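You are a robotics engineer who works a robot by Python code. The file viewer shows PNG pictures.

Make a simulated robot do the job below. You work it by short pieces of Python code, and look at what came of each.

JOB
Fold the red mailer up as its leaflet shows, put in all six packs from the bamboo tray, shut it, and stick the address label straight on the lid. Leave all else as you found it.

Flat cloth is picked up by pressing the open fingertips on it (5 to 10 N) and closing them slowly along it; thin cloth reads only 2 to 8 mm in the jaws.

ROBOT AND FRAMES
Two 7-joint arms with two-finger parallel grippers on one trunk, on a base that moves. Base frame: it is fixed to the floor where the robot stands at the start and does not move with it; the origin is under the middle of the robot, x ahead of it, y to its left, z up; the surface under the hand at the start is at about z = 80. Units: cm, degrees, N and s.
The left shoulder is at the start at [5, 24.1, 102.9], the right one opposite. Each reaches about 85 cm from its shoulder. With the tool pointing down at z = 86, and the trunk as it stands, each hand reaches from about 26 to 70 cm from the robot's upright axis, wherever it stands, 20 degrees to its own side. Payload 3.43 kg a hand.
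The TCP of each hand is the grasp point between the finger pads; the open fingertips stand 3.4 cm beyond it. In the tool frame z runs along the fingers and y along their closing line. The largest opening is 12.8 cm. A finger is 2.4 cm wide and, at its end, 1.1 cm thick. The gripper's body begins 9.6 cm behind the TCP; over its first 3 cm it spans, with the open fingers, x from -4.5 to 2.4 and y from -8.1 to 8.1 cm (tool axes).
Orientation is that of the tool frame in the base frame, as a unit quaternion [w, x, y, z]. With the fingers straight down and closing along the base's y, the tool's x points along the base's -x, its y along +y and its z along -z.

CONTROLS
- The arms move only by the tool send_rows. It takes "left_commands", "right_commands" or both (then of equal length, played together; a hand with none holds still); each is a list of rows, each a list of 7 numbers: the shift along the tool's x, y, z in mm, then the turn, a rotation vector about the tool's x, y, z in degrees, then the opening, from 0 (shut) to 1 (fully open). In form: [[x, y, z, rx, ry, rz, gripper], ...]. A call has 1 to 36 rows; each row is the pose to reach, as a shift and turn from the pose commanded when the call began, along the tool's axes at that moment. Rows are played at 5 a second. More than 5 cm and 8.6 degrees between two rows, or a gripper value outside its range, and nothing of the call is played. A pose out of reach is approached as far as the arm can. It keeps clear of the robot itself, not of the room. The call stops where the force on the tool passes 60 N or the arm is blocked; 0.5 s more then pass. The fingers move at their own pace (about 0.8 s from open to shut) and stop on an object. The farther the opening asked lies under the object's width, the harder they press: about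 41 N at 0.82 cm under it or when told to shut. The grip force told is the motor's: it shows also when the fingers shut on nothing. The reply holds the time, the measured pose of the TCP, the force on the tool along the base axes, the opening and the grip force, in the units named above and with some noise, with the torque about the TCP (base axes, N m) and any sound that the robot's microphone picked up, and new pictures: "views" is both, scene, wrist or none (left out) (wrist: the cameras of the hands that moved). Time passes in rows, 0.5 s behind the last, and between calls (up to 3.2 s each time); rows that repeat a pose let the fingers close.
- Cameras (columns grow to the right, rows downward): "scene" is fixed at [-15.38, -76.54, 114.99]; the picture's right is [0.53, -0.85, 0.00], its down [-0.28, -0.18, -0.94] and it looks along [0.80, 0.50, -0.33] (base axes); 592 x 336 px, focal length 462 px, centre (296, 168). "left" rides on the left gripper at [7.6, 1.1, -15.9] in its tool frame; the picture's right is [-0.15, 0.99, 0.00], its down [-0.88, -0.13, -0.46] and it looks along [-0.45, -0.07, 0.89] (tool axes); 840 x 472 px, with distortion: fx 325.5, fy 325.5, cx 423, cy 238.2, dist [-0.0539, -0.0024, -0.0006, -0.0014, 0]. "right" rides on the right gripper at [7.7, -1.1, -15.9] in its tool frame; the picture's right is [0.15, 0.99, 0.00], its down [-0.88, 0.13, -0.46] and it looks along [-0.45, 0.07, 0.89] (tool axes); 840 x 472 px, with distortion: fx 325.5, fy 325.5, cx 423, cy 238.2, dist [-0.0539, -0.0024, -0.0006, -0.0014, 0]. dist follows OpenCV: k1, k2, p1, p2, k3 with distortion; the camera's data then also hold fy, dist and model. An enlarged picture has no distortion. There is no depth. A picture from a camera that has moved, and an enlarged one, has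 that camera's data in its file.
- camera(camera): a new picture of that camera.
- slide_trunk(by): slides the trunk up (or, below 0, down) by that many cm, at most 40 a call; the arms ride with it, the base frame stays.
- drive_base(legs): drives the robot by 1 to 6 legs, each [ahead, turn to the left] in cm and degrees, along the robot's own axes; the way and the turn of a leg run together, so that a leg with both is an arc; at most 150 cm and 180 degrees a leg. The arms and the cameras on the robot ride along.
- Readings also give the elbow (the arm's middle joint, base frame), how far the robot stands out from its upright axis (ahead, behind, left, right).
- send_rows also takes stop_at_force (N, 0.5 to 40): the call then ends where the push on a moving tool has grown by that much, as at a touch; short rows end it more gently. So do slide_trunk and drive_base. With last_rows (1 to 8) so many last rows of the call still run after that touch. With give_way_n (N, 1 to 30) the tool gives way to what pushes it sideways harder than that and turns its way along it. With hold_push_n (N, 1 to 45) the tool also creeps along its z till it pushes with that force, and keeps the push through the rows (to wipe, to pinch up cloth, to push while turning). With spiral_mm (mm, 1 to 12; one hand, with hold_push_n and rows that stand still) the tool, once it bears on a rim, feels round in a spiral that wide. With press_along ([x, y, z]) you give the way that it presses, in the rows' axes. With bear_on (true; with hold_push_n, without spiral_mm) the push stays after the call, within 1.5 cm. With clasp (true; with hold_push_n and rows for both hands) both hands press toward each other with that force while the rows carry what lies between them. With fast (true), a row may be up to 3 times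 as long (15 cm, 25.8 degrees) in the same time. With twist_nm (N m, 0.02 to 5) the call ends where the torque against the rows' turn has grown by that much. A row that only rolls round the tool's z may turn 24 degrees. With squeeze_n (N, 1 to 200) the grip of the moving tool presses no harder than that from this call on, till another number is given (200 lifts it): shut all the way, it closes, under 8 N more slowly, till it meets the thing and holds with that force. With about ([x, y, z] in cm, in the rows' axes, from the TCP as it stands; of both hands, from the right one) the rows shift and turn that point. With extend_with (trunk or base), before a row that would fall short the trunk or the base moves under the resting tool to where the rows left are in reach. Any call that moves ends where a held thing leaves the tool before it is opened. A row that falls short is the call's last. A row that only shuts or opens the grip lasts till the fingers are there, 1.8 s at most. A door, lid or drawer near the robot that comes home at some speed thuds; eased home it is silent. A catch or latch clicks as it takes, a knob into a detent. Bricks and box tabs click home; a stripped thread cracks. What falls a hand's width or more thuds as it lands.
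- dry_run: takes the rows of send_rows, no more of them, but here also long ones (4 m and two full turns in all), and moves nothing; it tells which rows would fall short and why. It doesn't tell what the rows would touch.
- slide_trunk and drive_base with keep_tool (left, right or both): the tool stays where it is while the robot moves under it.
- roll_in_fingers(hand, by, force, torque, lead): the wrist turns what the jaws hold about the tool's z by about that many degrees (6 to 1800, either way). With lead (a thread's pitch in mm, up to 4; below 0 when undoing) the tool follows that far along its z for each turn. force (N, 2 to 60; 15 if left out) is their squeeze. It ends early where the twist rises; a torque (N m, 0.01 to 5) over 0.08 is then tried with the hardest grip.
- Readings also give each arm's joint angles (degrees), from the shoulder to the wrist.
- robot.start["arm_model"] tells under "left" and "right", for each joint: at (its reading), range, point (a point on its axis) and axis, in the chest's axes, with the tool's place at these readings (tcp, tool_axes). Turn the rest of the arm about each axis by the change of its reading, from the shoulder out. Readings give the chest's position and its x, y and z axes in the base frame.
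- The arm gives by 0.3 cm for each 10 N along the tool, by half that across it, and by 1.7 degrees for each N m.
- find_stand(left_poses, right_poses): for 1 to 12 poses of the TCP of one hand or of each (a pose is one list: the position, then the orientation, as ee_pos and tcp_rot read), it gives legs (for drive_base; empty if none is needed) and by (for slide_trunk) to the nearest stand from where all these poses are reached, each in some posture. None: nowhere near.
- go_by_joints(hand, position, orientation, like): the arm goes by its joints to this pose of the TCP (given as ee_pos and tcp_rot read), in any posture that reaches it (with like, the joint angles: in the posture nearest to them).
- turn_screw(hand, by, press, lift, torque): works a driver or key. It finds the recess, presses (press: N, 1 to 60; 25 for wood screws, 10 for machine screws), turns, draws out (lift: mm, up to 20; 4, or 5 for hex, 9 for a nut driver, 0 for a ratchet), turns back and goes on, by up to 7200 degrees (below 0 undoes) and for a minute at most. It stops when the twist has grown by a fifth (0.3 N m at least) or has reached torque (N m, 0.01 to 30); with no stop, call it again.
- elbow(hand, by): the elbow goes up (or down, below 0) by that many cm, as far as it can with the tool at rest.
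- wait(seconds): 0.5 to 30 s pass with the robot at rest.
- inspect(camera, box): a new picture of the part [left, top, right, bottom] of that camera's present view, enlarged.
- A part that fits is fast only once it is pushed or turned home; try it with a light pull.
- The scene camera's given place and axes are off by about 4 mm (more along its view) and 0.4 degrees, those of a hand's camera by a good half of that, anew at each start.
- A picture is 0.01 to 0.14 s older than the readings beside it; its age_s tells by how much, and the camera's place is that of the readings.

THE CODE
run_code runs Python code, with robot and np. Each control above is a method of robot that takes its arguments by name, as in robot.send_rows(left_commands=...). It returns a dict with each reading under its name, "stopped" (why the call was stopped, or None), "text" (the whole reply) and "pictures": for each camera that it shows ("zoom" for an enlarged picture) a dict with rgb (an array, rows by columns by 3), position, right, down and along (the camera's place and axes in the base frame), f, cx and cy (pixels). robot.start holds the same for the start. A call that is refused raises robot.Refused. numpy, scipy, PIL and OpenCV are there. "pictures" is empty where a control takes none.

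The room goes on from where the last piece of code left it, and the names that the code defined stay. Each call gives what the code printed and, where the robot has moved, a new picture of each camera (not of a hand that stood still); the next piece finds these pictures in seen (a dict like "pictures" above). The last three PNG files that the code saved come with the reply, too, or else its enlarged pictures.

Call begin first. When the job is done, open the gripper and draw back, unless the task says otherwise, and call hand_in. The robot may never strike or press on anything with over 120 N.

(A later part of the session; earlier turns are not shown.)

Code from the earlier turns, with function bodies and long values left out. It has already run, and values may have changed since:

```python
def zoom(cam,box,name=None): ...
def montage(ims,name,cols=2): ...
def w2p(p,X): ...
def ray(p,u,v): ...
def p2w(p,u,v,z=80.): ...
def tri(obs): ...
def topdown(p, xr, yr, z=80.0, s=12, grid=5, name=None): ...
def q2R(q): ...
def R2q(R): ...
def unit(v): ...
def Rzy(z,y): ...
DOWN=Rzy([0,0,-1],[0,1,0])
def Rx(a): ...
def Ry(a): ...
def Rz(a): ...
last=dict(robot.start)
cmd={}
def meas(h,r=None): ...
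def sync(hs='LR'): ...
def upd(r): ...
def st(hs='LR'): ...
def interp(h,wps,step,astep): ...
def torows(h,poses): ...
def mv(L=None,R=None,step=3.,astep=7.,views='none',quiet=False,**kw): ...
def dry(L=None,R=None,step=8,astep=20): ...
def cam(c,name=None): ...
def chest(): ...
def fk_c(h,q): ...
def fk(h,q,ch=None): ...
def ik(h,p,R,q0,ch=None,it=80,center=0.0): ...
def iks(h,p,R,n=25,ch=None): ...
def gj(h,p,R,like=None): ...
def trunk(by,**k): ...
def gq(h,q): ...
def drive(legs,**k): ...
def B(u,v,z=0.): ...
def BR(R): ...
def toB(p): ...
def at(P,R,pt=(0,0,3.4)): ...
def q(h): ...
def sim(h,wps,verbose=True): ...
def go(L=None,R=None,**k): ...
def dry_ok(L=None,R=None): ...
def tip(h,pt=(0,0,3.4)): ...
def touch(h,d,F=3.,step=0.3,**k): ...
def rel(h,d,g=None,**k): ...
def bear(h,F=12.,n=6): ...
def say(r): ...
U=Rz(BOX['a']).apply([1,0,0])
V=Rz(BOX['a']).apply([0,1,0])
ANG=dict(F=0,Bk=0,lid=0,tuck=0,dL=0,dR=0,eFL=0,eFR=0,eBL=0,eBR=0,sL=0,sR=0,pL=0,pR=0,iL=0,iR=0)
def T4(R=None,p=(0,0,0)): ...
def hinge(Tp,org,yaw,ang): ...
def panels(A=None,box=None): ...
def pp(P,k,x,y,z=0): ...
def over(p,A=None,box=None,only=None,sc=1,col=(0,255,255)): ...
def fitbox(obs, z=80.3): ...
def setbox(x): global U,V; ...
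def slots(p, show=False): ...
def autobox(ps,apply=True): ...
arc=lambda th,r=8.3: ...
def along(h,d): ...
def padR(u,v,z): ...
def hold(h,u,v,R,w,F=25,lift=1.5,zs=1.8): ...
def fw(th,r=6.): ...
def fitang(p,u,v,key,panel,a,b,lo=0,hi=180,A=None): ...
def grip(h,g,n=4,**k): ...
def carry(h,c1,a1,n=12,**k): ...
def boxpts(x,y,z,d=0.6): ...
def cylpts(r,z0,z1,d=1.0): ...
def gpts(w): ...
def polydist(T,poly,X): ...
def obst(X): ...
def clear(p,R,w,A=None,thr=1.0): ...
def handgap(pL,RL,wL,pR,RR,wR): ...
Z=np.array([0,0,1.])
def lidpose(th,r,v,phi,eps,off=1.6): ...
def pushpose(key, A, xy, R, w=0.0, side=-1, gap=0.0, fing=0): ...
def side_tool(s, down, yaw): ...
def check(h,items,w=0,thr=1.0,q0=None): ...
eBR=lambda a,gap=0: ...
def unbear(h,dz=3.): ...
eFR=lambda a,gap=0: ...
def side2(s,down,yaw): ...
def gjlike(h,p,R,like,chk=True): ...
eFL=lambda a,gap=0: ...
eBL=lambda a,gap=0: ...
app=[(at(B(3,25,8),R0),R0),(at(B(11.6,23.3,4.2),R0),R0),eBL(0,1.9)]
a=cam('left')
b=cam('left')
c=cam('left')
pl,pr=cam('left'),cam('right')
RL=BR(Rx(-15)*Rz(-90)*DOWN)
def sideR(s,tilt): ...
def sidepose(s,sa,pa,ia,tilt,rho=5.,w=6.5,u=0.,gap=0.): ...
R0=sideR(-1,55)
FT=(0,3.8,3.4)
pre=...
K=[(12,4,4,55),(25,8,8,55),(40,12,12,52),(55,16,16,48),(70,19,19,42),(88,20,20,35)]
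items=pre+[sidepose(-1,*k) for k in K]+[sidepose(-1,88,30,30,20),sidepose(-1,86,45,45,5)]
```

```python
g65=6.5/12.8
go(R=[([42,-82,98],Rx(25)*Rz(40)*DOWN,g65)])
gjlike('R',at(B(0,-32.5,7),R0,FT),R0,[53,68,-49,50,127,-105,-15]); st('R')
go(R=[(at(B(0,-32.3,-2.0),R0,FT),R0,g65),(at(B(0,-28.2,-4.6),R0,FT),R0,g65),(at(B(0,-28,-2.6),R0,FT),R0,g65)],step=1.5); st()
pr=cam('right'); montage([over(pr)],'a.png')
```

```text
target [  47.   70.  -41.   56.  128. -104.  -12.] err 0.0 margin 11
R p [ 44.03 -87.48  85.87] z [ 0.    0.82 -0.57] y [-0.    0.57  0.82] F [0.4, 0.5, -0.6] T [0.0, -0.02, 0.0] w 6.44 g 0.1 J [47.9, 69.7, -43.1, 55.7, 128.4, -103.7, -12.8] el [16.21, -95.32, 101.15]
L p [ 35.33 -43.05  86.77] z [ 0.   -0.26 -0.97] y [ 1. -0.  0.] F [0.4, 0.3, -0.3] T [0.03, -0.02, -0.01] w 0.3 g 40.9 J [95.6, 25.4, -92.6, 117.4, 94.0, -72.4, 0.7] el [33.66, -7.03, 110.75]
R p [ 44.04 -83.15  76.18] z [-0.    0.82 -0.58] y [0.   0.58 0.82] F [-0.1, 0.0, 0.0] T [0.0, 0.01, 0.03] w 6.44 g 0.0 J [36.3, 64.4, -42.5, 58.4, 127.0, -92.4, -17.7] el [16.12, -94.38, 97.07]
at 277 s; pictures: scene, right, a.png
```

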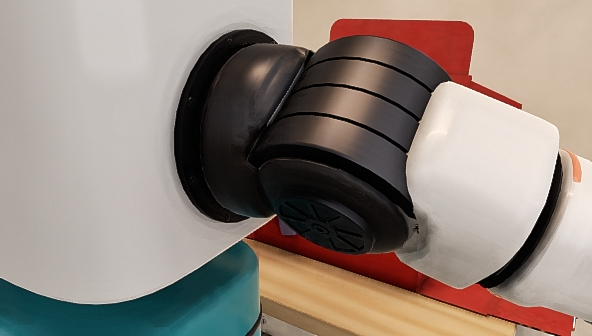

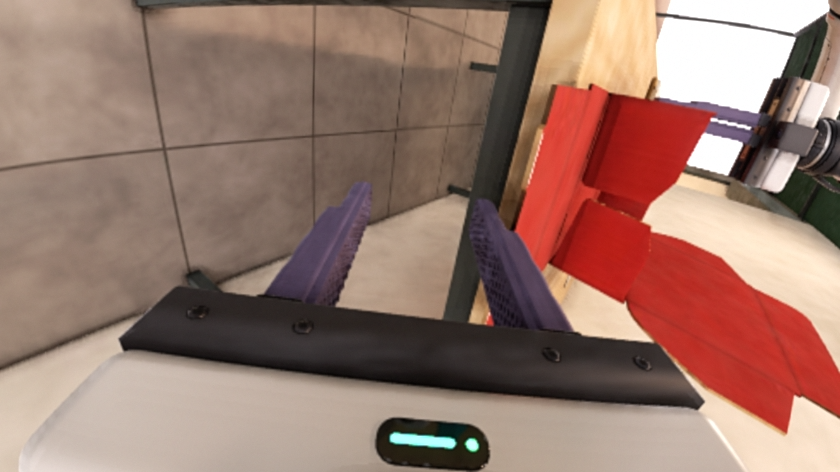

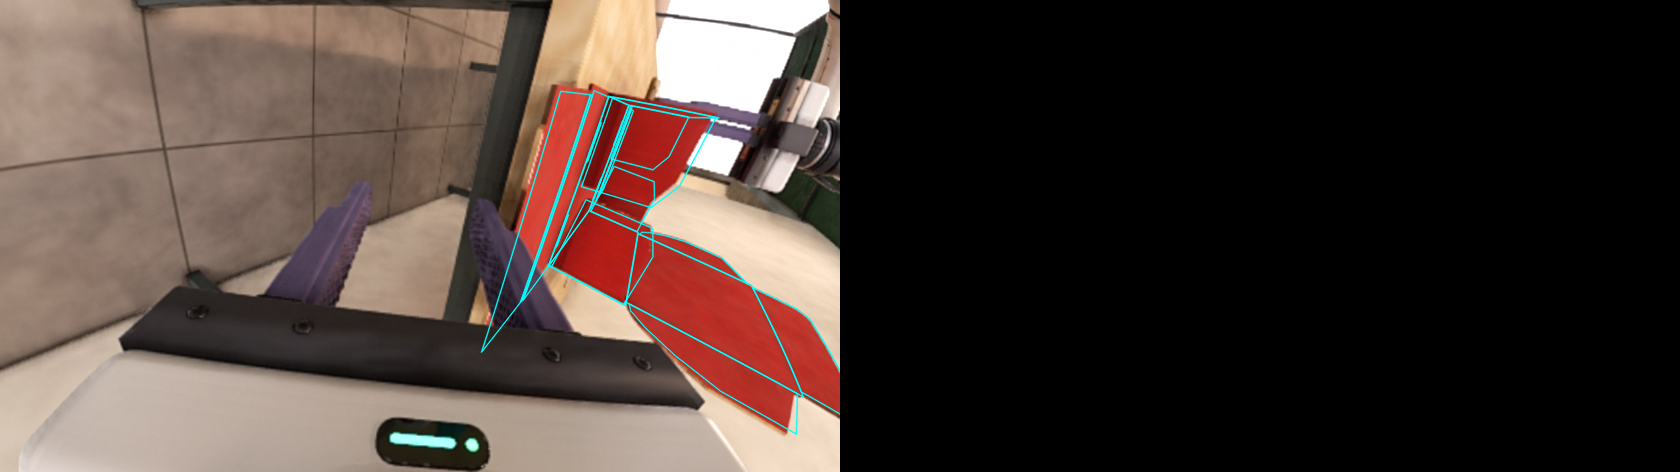

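```python
ims=[]
for ks in (K[:3],K[3:5]):
    go(R=[sidepose(-1,*k)[0] for k in ks],step=1.2); st('R'); ims.append(over(cam('right'),sidepose(-1,*ks[-1])[1],only=['sR','pR','iR','base']))
montage(ims,'a.png')
```

```text
R p [ 44.02 -78.04  89.51] z [-0.    0.78 -0.62] y [0.01 0.62 0.78] F [-0.2, -0.6, -1.2] T [-0.07, 0.0, 0.01] w 6.43 g 0.0 J [44.7, 74.5, -39.8, 82.6, 129.9, -90.1, 5.9] el [13.92, -96.28, 102.14]
R p [ 43.97 -70.21  93.68] z [-0.    0.67 -0.75] y [0.   0.75 0.67] F [0.4, 0.3, 0.2] T [-0.01, 0.0, -0.04] w 6.44 g 0.0 J [55.2, 69.6, -40.1, 98.7, 118.4, -89.0, 29.4] el [17.07, -95.43, 102.19]
at 282 s; pictures: scene, right, a.png
```

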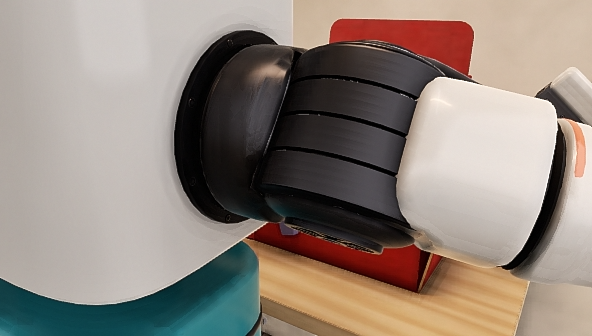

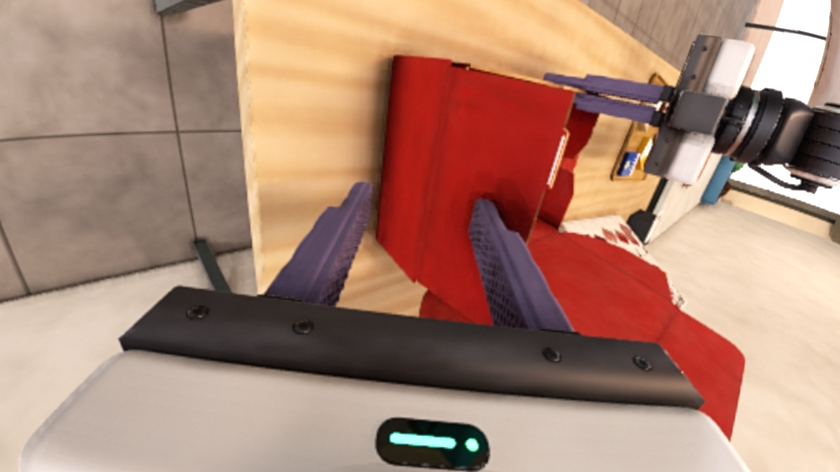

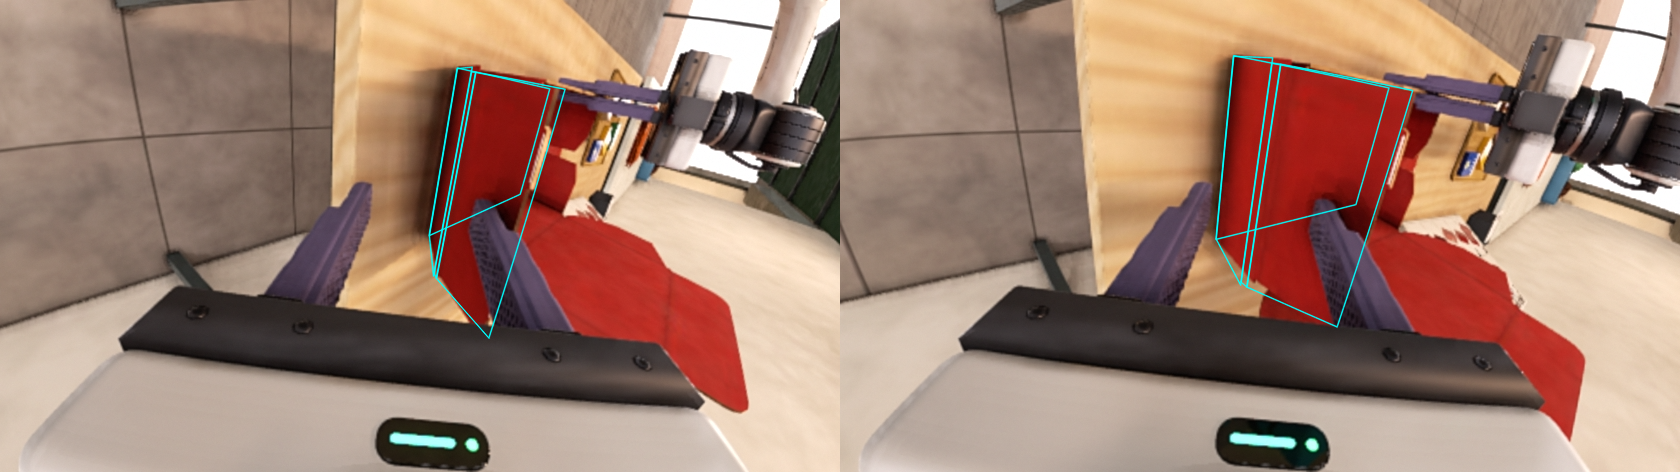

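```python
ims=[]
for ks in ([(90,15,15,35),(90,22,22,28)],[(90,30,30,18),(90,38,38,10),(90,45,45,3)]):
    go(R=[sidepose(-1,*k)[0] for k in ks],step=1.0); st(); ims.append(over(cam('right'),sidepose(-1,*ks[-1])[1],only=['sR','pR','iR','base','F']))
montage(ims,'a.png')
```

```text
L p [ 35.28 -42.97  86.85] z [ 0.   -0.26 -0.96] y [1. 0. 0.] F [-0.1, 2.6, 0.9] T [-0.01, 0.01, 0.18] w 0.3 g 41.2 J [95.5, 25.7, -92.7, 117.6, 93.7, -72.2, 1.0] el [33.72, -6.53, 110.79]
R p [ 43.97 -64.79  94.5 ] z [-0.    0.46 -0.89] y [0.   0.89 0.46] F [0.3, -2.6, 0.4] T [-0.05, 0.02, 0.0] w 6.41 g 0.0 J [67.3, 59.2, -47.2, 106.1, 105.0, -95.5, 47.9] el [22.68, -92.68, 102.48]
L p [ 35.19 -42.94  86.92] z [ 0.   -0.26 -0.97] y [ 1. -0.  0.] F [0.1, 0.0, -0.4] T [-0.04, 0.06, -0.06] w 0.3 g 41.0 J [95.6, 25.5, -92.7, 117.5, 93.8, -72.2, 0.8] el [33.55, -6.84, 110.79]
R p [ 43.97 -61.91  92.95] z [ 0.    0.05 -1.  ] y [0.   1.   0.05] F [0.8, 0.1, 2.5] T [0.08, 0.05, -0.01] w 6.47 g 0.0 J [82.7, 44.6, -65.3, 107.8, 92.3, -107.6, 63.8] el [29.4, -87.12, 106.32]
at 285 s; pictures: scene, right, a.png
```

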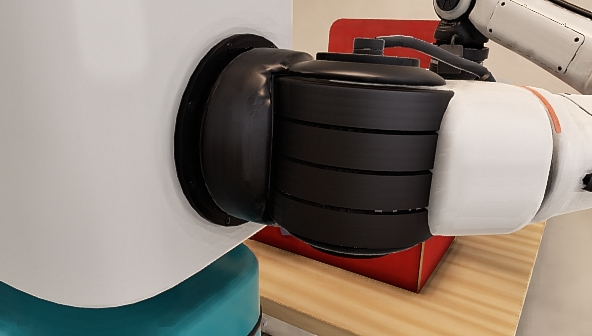

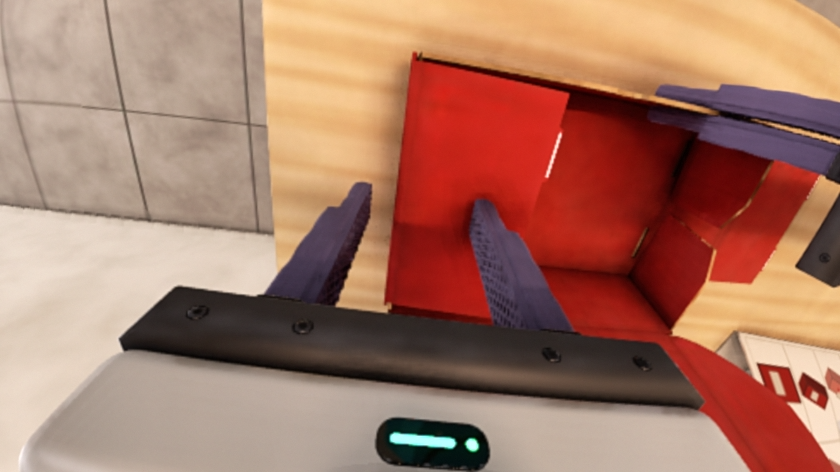

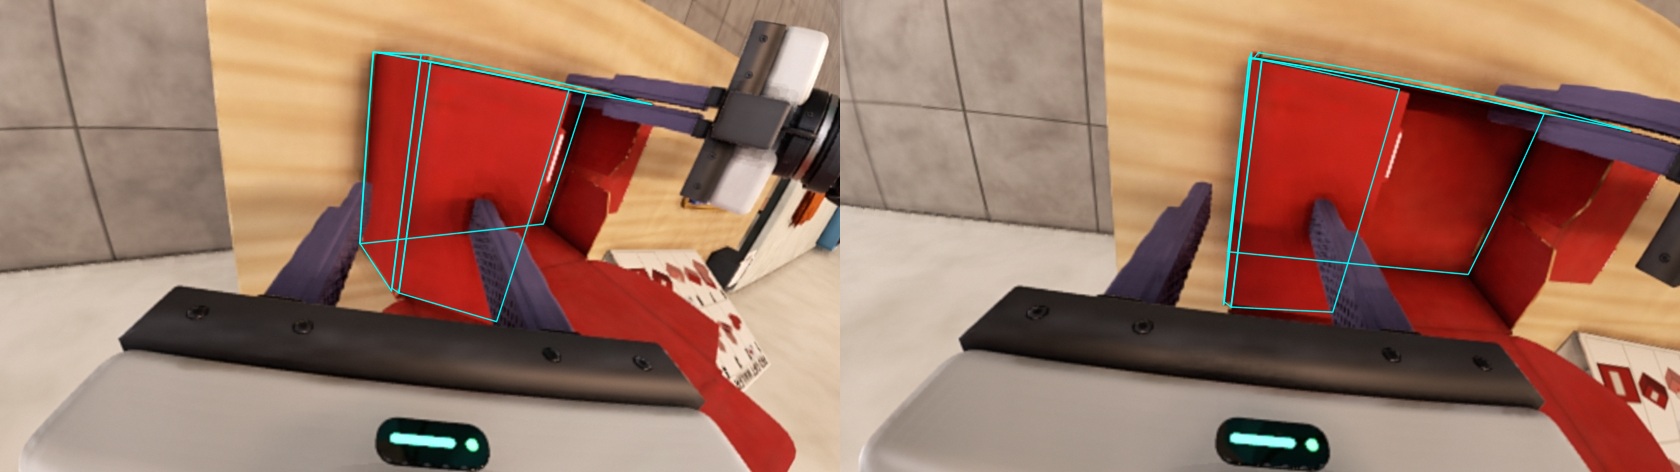

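```python
def rollpose(s,pa,ia,rho,oo,tilt=0,u=0.):
    n='L' if s>0 else 'R'; A={'s'+n:90,'p'+n:pa,'i'+n:ia}; R=sideR(s,tilt)
    p,_=pushpose('i'+n,A,(rho,-s*u),R,w=0,fing=-s)   # pad of the inner finger at the centre line
    t=toB(p+R.apply([0,0,3.4])); w=oo-s*t[1]
    return (p+R.apply([0,s*w/2,0]),R,w/12.8),A
KR=[(50,50,4.8,15.0),(56,56,4.8,14.9),(62,62,4.9,14.7),(68,68,5.0,14.4),(74,74,5.2,14.1),(79,79,5.4,13.9),(83,83,5.6,13.8)]
for k in KR:
    (p,R,g),A=rollpose(-1,*k); print(k,toB(p),round(g*12.8,2),clear(p,R,g*12.8,A,thr=0.8))
ims=[]
for k in KR[:4]:
    w_=rollpose(-1,*k); go(R=[w_[0],(None,)],step=0.6); print(k,last['right_force'],last['right_width'],last['right_finger_force'],last['left_force']); ims.append(over(cam('right'),w_[1],only=['sR','pR','iR']))
montage(ims,'a.png')
```

```text
(50, 50, 4.8, 15.0) [  0.   -11.75  11.97] 6.49 f+/iR:0.0
(56, 56, 4.8, 14.9) [  0.   -11.77  11.03] 6.27 f+/iR:0.0
(62, 62, 4.9, 14.7) [  0.   -11.77  10.06] 5.85 f+/iR:0.0
(68, 68, 5.0, 14.4) [  0.   -11.83   9.12] 5.14 f+/iR:0.0 f-/sR:0.8
(74, 74, 5.2, 14.1) [  0.   -11.96   8.16] 4.29 f+/iR:0.0 f-/eBR:0.5 f-/sR:0.4 f-/pR:0.7
(79, 79, 5.4, 13.9) [  0.   -12.17   7.41] 3.47 f+/iR:0.0 f-/eFR:0.7 f-/eBR:0.3 f-/sR:0.3 f-/pR:0.5
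(83, 83, 5.6, 13.8) [  0.   -12.42   6.84] 2.76 f+/iR:0.0 f-/eFR:0.6 f-/eBR:0.2 f-/sR:0.1 f-/pR:0.4
(50, 50, 4.8, 15.0) [-0.4, 0.4, 3.3] 6.47 0.5 [-0.1, 0.1, -0.5]
(56, 56, 4.8, 14.9) [-0.1, 0.4, 1.1] 6.26 0.6 [-0.3, 0.1, -0.6]
(62, 62, 4.9, 14.7) [0.1, 0.2, 2.4] 5.88 0.1 [-0.2, -1.1, -1.1]
(68, 68, 5.0, 14.4) [0.4, 0.0, 3.2] 5.2 0.1 [0.4, -1.3, -0.3]
at 289 s; pictures: scene, right, a.png
```

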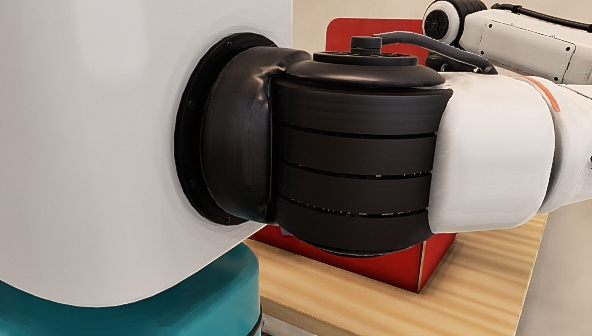

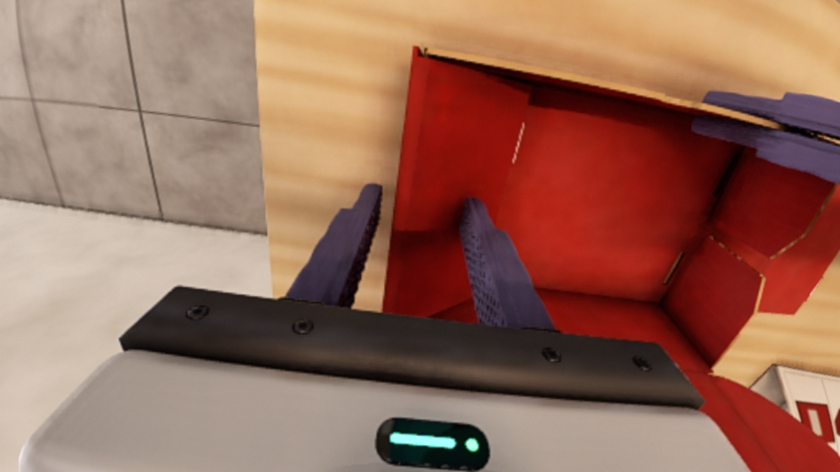

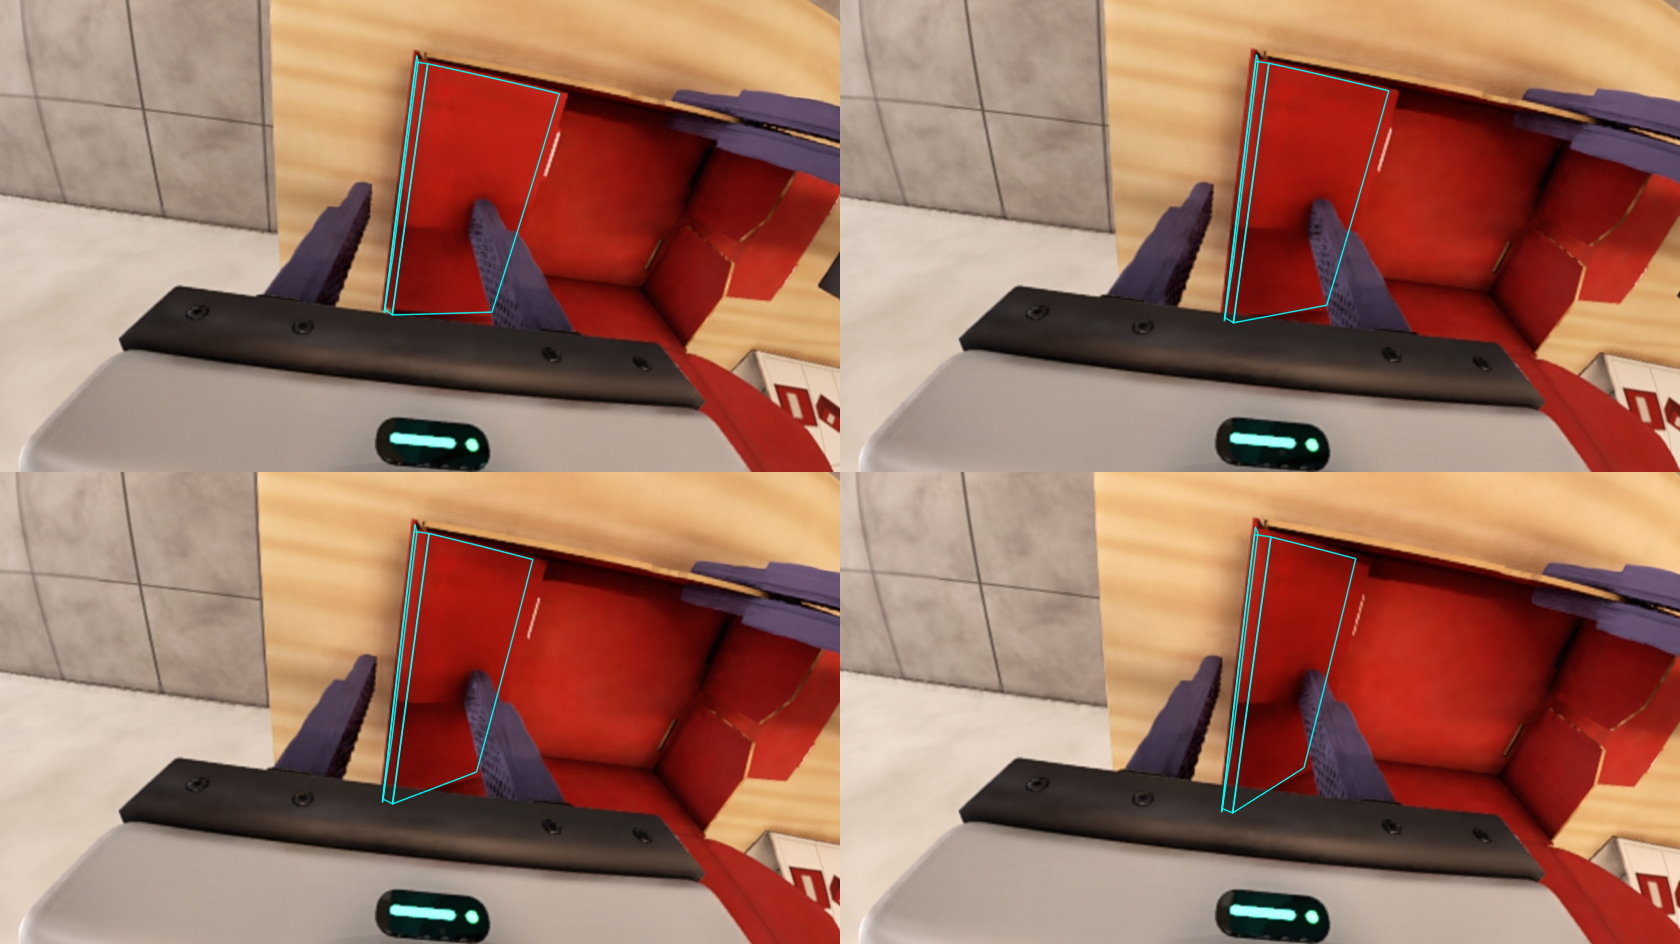

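```python
ims=[]
for k in KR[4:]:
    w_=rollpose(-1,*k); r=go(R=[w_[0],(None,),(None,)],step=0.5,quiet=False); print(k,last['right_force'],last['right_width'],last['right_finger_force'],last['left_force']); ims.append(over(zoom('right',[300,20,620,320]),w_[1],only=['sR','pR','iR']))
montage(ims,'a.png')
```

```text
(74, 74, 5.2, 14.1) [-1.1, 1.9, 1.5] 4.3 1.0 [0.7, -2.3, -0.7]
(79, 79, 5.4, 13.9) [0.6, 2.3, 1.7] 3.53 1.0 [0.6, -1.6, -0.8]
(83, 83, 5.6, 13.8) [-1.1, 2.3, 2.3] 2.75 1.3 [-0.7, -2.5, -0.9]
at 292 s; pictures: scene, right, a.png
```

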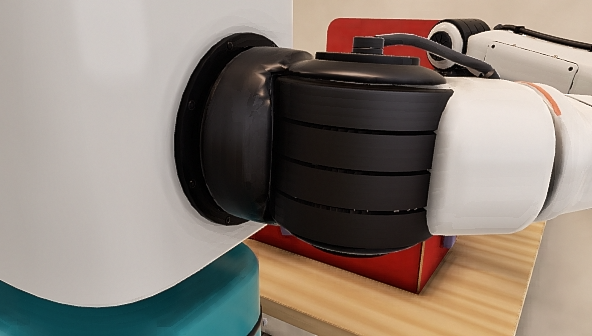

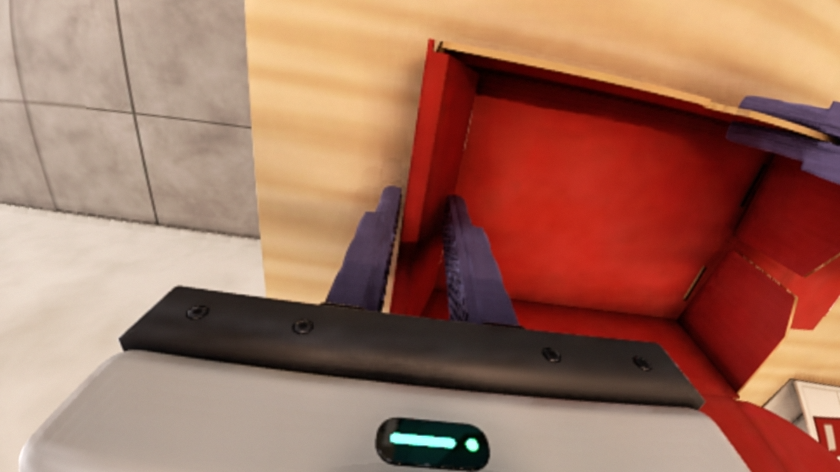

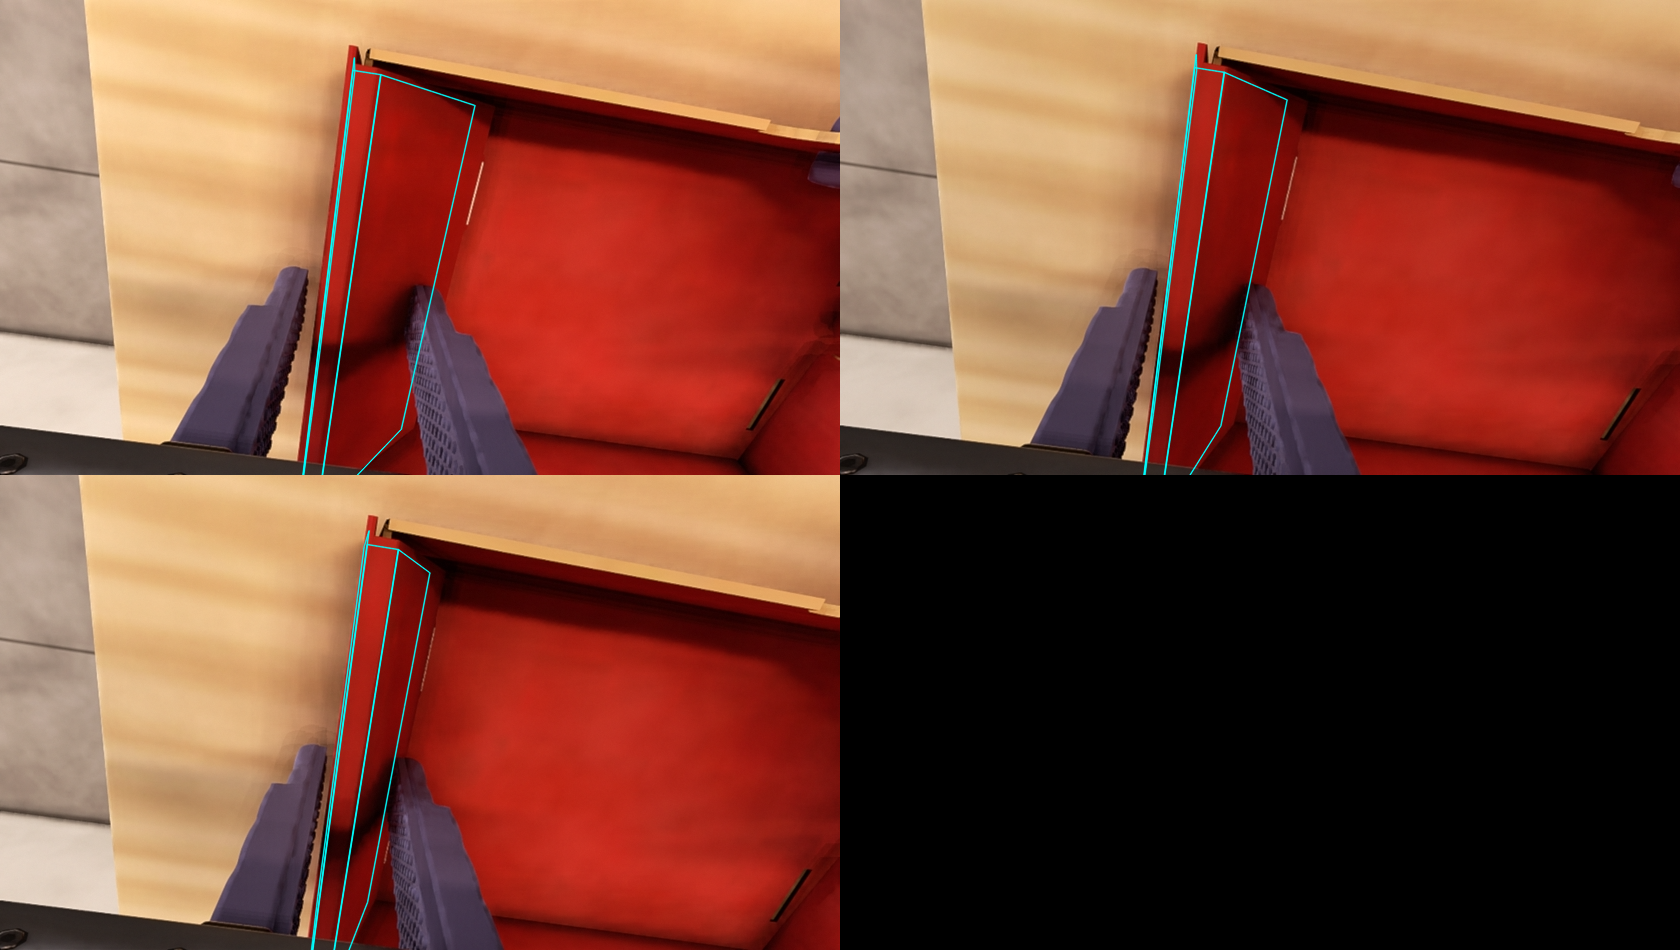

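```python
Rv=sideR(-1,0)
for w,oo,z in ((2.1,13.7,3.1),(1.6,13.65,2.9),(1.15,13.6,2.9)):
    r=mv(R=[(at(B(0,-(oo-w/2),z),Rv),Rv,w/12.8)]+[(None,)]*3,step=0.4,squeeze_n=25); print(w,last['right_force'],last['right_width'],last['right_finger_force'],last['left_force'])
print(r['text'][-600:])
zoom('right',[300,20,620,320],'a.png');
```

```text
2.1 [-0.5, 6.6, 5.7] 2.37 14.0 [1.0, -4.8, 0.3]
1.6 [-2.4, 7.4, 10.9] 2.25 24.1 [1.0, -6.0, -1.2]
1.15 [-0.5, 11.7, 10.7] 2.2 22.6 [0.3, -6.0, -0.9]
t: [0.0, 0.001, 1.0, 0.011]
right_force: [-0.5, 11.7, 10.7]
right_mean force: [-0.94, 10.79, 11.29]
right_wrist_torque: [0.61, 0.04, -0.39]
right_width: 2.2
right_finger_force: 22.6
right_joint angles: [83.4, 47.6, -77.1, 109.4, 89.1, -97.9, 62.2]
right_elbow: [28.69, -88.52, 105.48]
right joints allow a turn about the tool's z of: [110.0, -230.0]
trunk travel left (down, up): [-25.1, 15.0]
robot x, y, heading: [0.74, -43.2, 1.1]
stands out: [47.8, 28.0, 41.0, 52.2]
chest position: [0.37, -43.02, 107.91]
chest axes: [[0.9999, 0.0155, 0.0007], [-0.0155, 0.9999, -0.0007], [-0.0007, 0.0007, 1.0]]
at 295 s; pictures: scene, right, a.png
```

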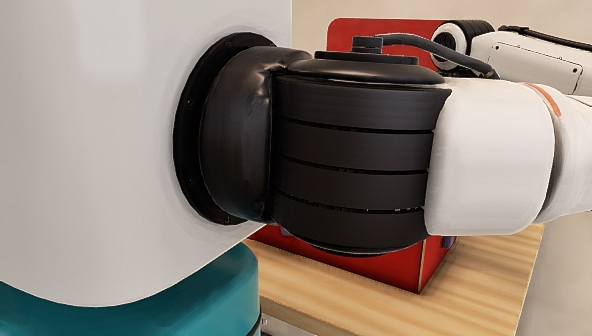

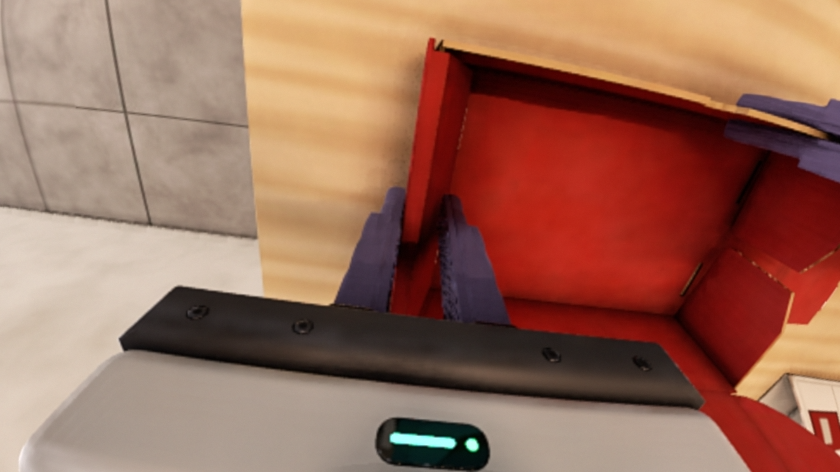

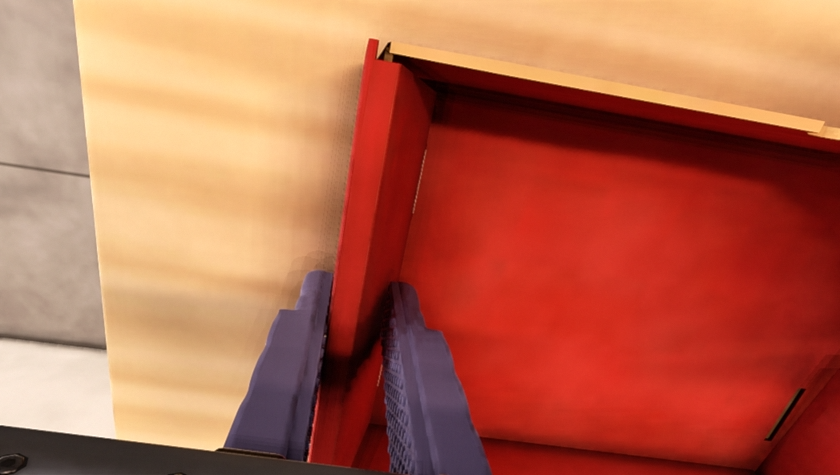

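```python
for d in ([0,0.3,0.2],[0,0.1,0.2],[0,0,0.2]):
    p,R,g=cmd['R']; r=mv(R=[(p+d,R,g)]+[(None,)]*3); print(d,last['right_force'],last['right_width'],last['right_finger_force'],last['left_force'],toB(tip('R')))
zoom('right',[380,20,540,260],'a.png');
```

```text
[0, 0.3, 0.2] [-0.7, 4.6, 5.3] 2.19 22.0 [0.2, -5.1, -0.7] [ -0.02 -12.37   3.32]
[0, 0.1, 0.2] [-0.6, 3.9, 2.8] 2.2 21.4 [-0.6, -4.3, -1.6] [ -0.01 -12.35   3.32]
[0, 0, 0.2] [0.0, 3.7, 0.4] 2.13 22.4 [-0.5, -3.2, 0.1] [  0.04 -12.39   3.46]
at 297 s; pictures: scene, a.png
```

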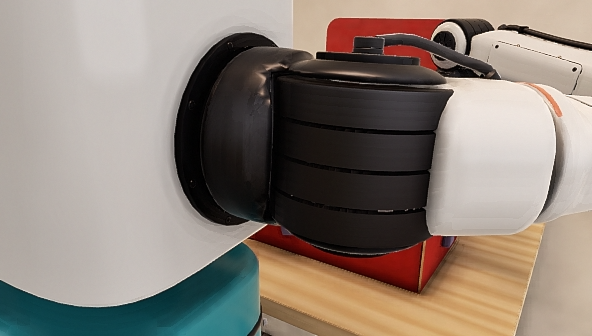

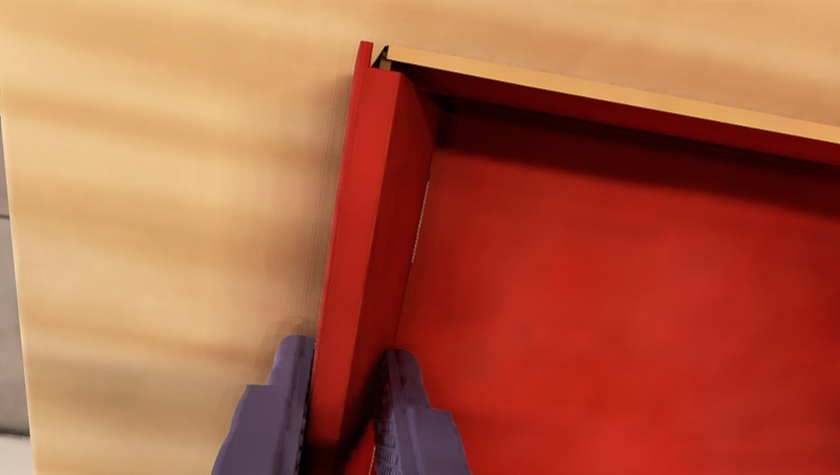

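```python
sync('R')
def wall(oo,w,z,u=0,s=-1,tilt=0):
    Rv=sideR(s,tilt); return (at(B(u,s*(oo-w/2),z),Rv),Rv,w/12.8)
mv(R=[wall(13.8,2.9,3.4)]+[(None,)]*3,step=0.4); print(last['right_force'],last['right_width'],last['right_finger_force'])
a=zoom('right',[380,20,540,260])
mv(R=[wall(13.8,3.0,1.7)]+[(None,)]*2,step=0.4); print(last['right_force'],last['right_width'],last['right_finger_force'],toB(tip('R')))
ims=[a['rgb']]
for w,z in ((2.3,1.8),(1.8,1.9),(1.3,2.0)):
    r=mv(R=[wall(13.65,w,z)]+[(None,)]*3,step=0.4,squeeze_n=25); print(w,last['right_force'],last['right_width'],last['right_finger_force'],last['left_force'],toB(tip('R')))
    ims.append(zoom('right',[380,20,540,260])['rgb'])
montage([i[:,200:640] for i in ims],'a.png',4)
```

```text
[-0.2, 1.5, 0.5] 2.95 0.7
[-0.6, 5.1, 5.4] 2.98 2.7 [ -0.01 -12.34   1.92]
2.3 [-1.0, 5.9, 2.8] 2.53 7.3 [-0.1, -6.3, -1.2] [ -0.12 -12.48   2.03]
1.8 [-1.3, 6.5, 3.0] 2.05 13.6 [0.8, -7.3, -1.0] [ -0.1  -12.73   2.14]
1.3 [0.4, 6.4, 3.4] 1.61 16.7 [0.0, -7.7, -0.6] [ -0.11 -12.89   2.16]
at 303 s; pictures: scene, right, a.png
```

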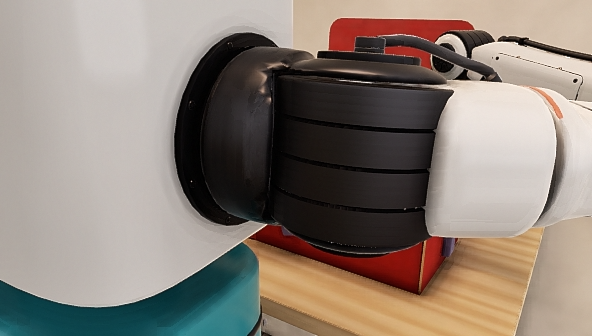

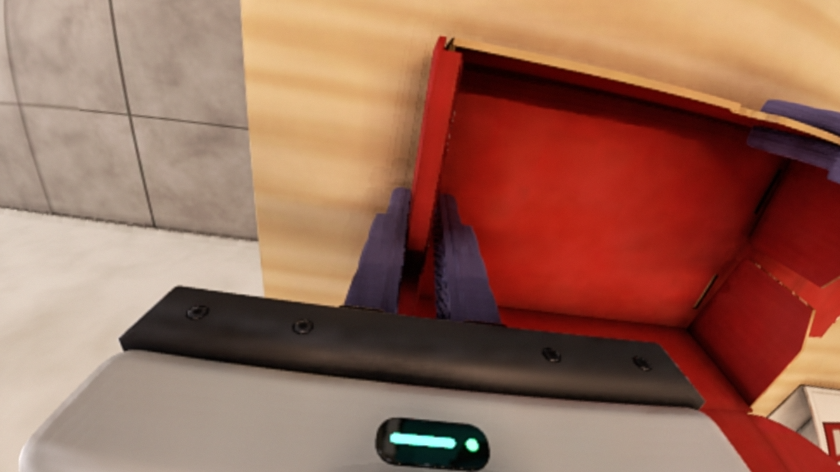

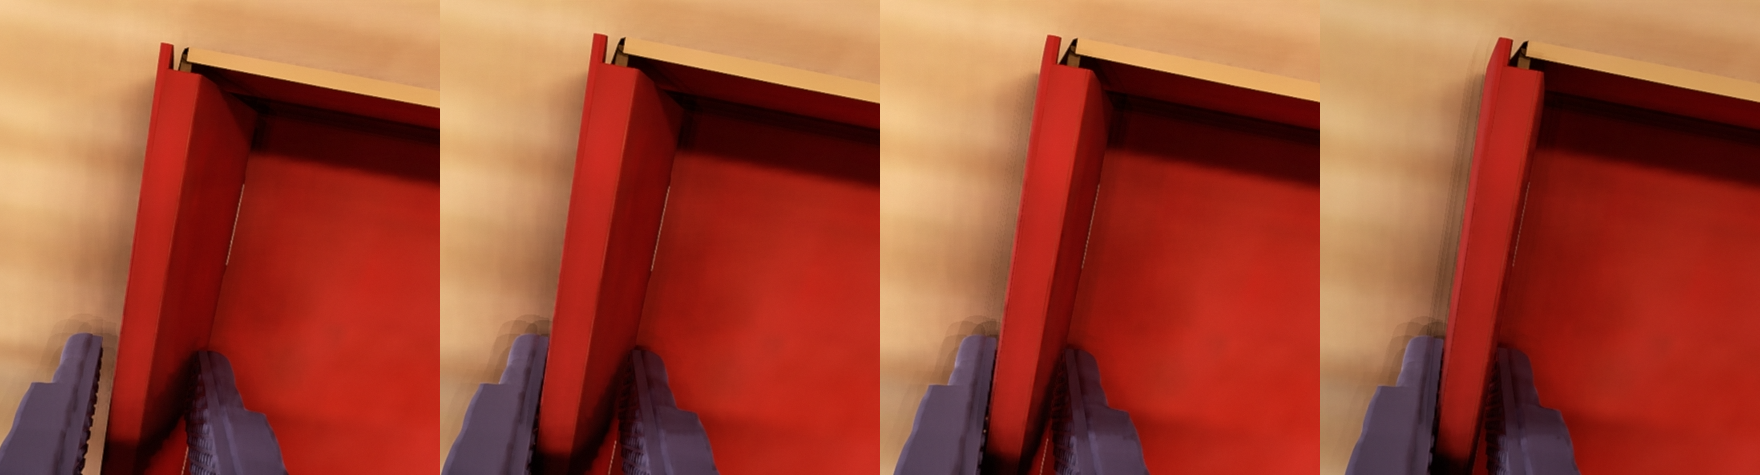

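```python
r=mv(R=[wall(13.4,0.8,2.1)]+[(None,)]*4,step=0.4,squeeze_n=28); print(last['right_force'],last['right_width'],last['right_finger_force'],last['left_force'],toB(tip('R')))
print([k for k in r if k not in last or 'sound' in k], [ (k,r[k]) for k in r if 'sound' in k or 'heard' in k])
zoom('right',[380,20,540,260],'a.png');
```

```text
[-0.2, 3.8, 1.6] 0.98 10.0 [0.8, -4.7, -1.1] [ -0.08 -12.97   2.13]
[] []
at 304 s; pictures: scene, right, a.png
```

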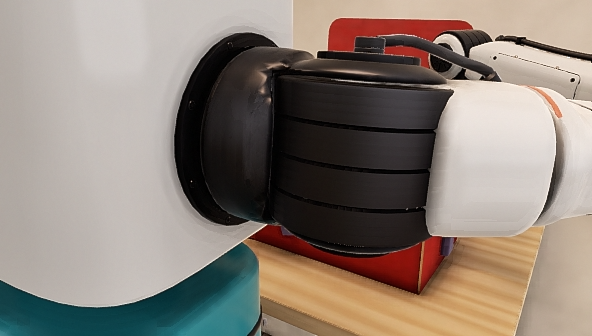

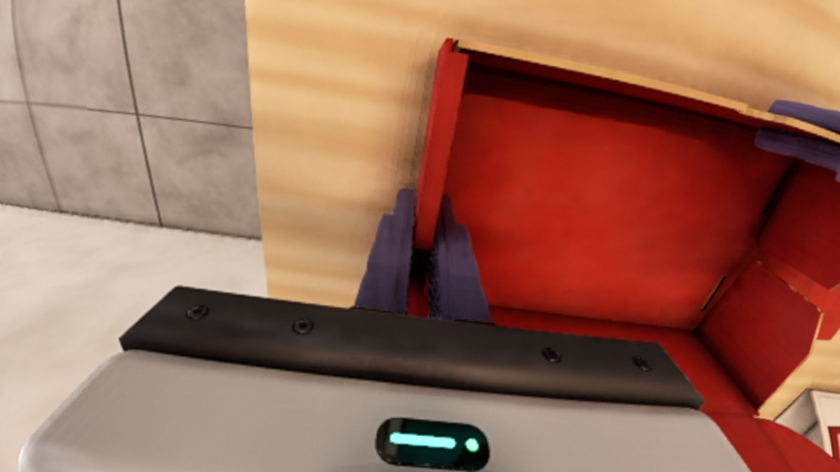

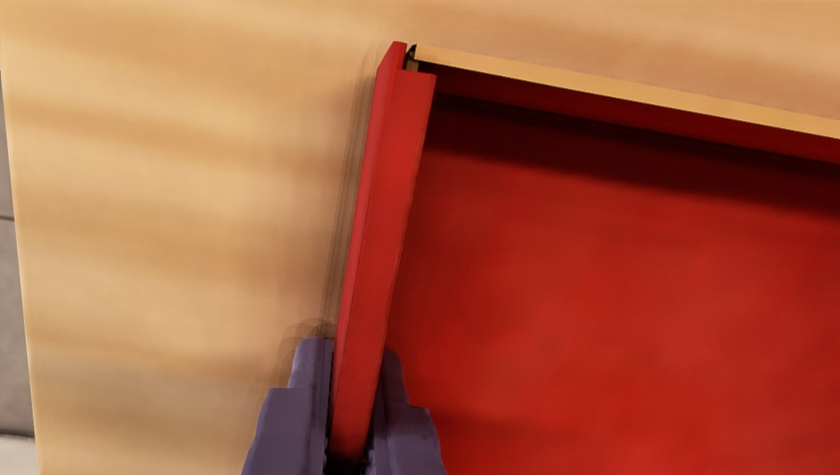

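```python
print(r['text'])
r=mv(R=[(cmd['R'][0],None,0)]*5,squeeze_n=28); print(last['right_force'],last['right_width'],last['right_finger_force'],last['left_force'],toB(tip('R')))
print([k for k in r])
r=mv(R=[wall(14.0,3.2,2.1)]+[(None,)]*4,step=0.4); print(last['right_force'],last['right_width'],last['right_finger_force'],last['left_force'],toB(tip('R')))
zoom('right',[380,20,540,260],'a.png');
```

```text
clock: 303.6
left_ee_pos: [35.25, -43.12, 86.72]
left_tcp_rot: [0.096, 0.705, 0.697, -0.092]
left_force: [0.8, -4.7, -1.1]
left_mean force: [0.15, -4.84, -0.25]
left_wrist_torque: [-0.03, -0.02, -0.25]
left_width: 0.3
left_finger_force: 41.0
left_joint angles: [95.8, 25.4, -92.4, 117.3, 94.3, -72.4, 0.2]
left_elbow: [33.82, -6.84, 110.66]
right_ee_pos: [43.93, -62.96, 85.53]
right_tcp_rot: [-0.001, 0.002, 1.0, -0.002]
right_force: [-0.2, 3.8, 1.6]
right_mean force: [-0.08, 4.07, 1.55]
right_wrist_torque: [0.42, 0.08, -0.18]
right_width: 0.98
right_finger_force: 10.0
right_joint angles: [82.3, 47.7, -77.9, 109.8, 87.2, -98.0, 62.6]
right_elbow: [28.45, -88.38, 105.17]
right joints allow a turn about the tool's z of: [110.0, -230.0]
trunk travel left (down, up): [-25.1, 15.0]
robot x, y, heading: [0.73, -43.21, 1.1]
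stands out: [47.8, 28.0, 41.0, 52.2]
chest position: [0.4, -43.07, 107.8]
chest axes: [[0.9999, 0.0154, 0.0001], [-0.0154, 0.9999, 0.0001], [-0.0001, -0.0001, 1.0]]
[0.8, 4.0, 0.4] 0.91 21.3 [0.4, -5.4, 0.4] [ -0.04 -13.03   2.1 ]
['stopped', 'text', 'clock', 'left_ee_pos', 'left_tcp_rot', 'left_force', 'left_mean force', 'left_wrist_torque', 'left_width', 'left_finger_force', 'left_joint angles', 'left_elbow', 'right_ee_pos', 'right_tcp_rot', 'right_force', 'right_mean force', 'right_wrist_torque', 'right_width', 'right_finger_force', 'right_joint angles', 'right_elbow', "right joints allow a turn about the tool's z of", 'trunk travel left (down, up)', 'robot x, y, heading', 'stands out', 'chest position', 'chest axes', 'pictures']
>> heard: click, click
[0.1, 0.3, -0.6] 3.19 0.1 [0.0, 0.7, 0.1] [ -0.06 -12.52   2.05]
at 307 s; pictures: scene, right, a.png
```

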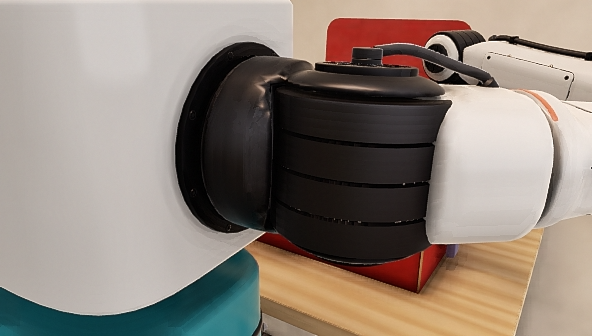

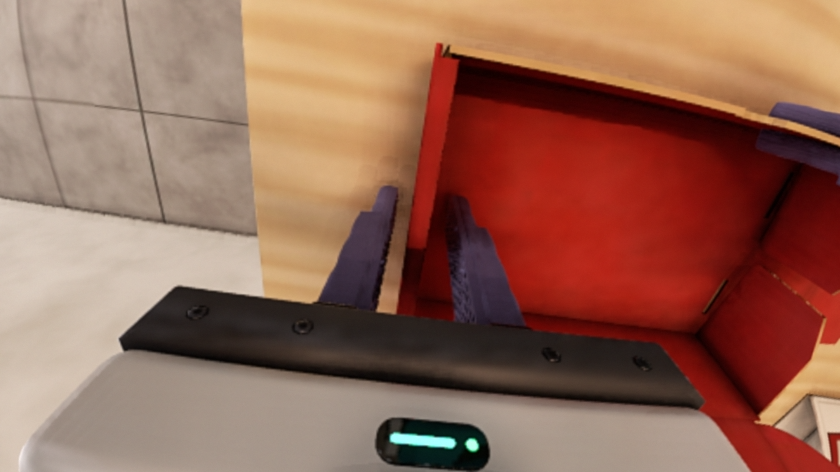

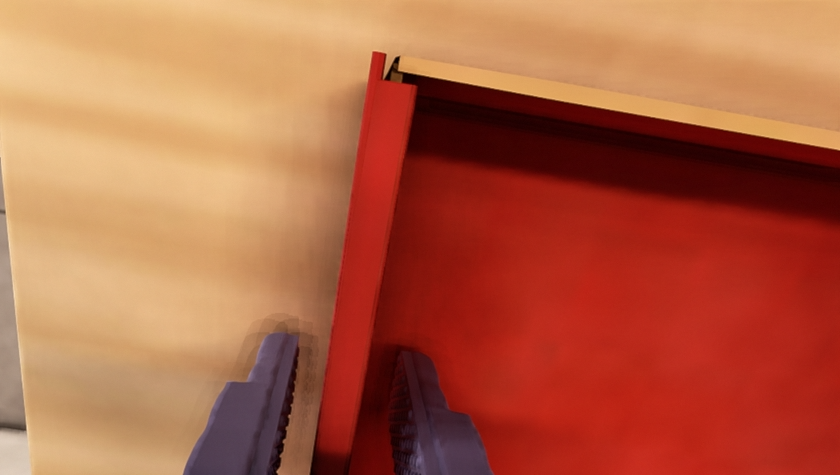

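```python
ANG.update(sR=90,pR=90,iR=90,Bk=87)
go(R=[(cmd['R'][0]+Z*11,None)],step=2)
grip('L',0.35); sync('L')
go(L=[(cmd['L'][0]+RL.apply([0,0,-10]),None),([38,-22,102],Rx(-20)*Rz(-50)*DOWN,0)])
RR=BR(Rx(15)*Rz(90)*DOWN)
go(R=[([40,-62,99],Rx(10)*Rz(45)*DOWN,0.35),(at(B(-8.8,-7,12),RR),RR,0.35)])
pl,pr=cam('left'),cam('right'); autobox([pl,pr],False)
montage([over(pl),over(pr)],'a.png'); st()
```

```text
slots 0
L p [ 38.05 -21.88 101.98] z [ 0.   -0.35 -0.94] y [ 0.77  0.6  -0.22] F [0.6, 0.8, -0.7] T [0.03, -0.03, -0.02] w 0.0 g 23.6 J [107.4, 61.4, -78.4, 112.5, 120.3, -94.2, 6.9] el [20.43, 7.73, 112.84]
R p [ 35.   -57.92  95.19] z [ 0.    0.24 -0.97] y [-1. -0. -0.] F [0.7, 0.4, -0.1] T [-0.02, 0.0, -0.02] w 4.52 g 0.0 J [90.5, 53.4, -67.5, 125.9, 107.5, -94.7, -13.8] el [26.27, -90.33, 108.34]
at 315 s; pictures: scene, right, left, a.png
```

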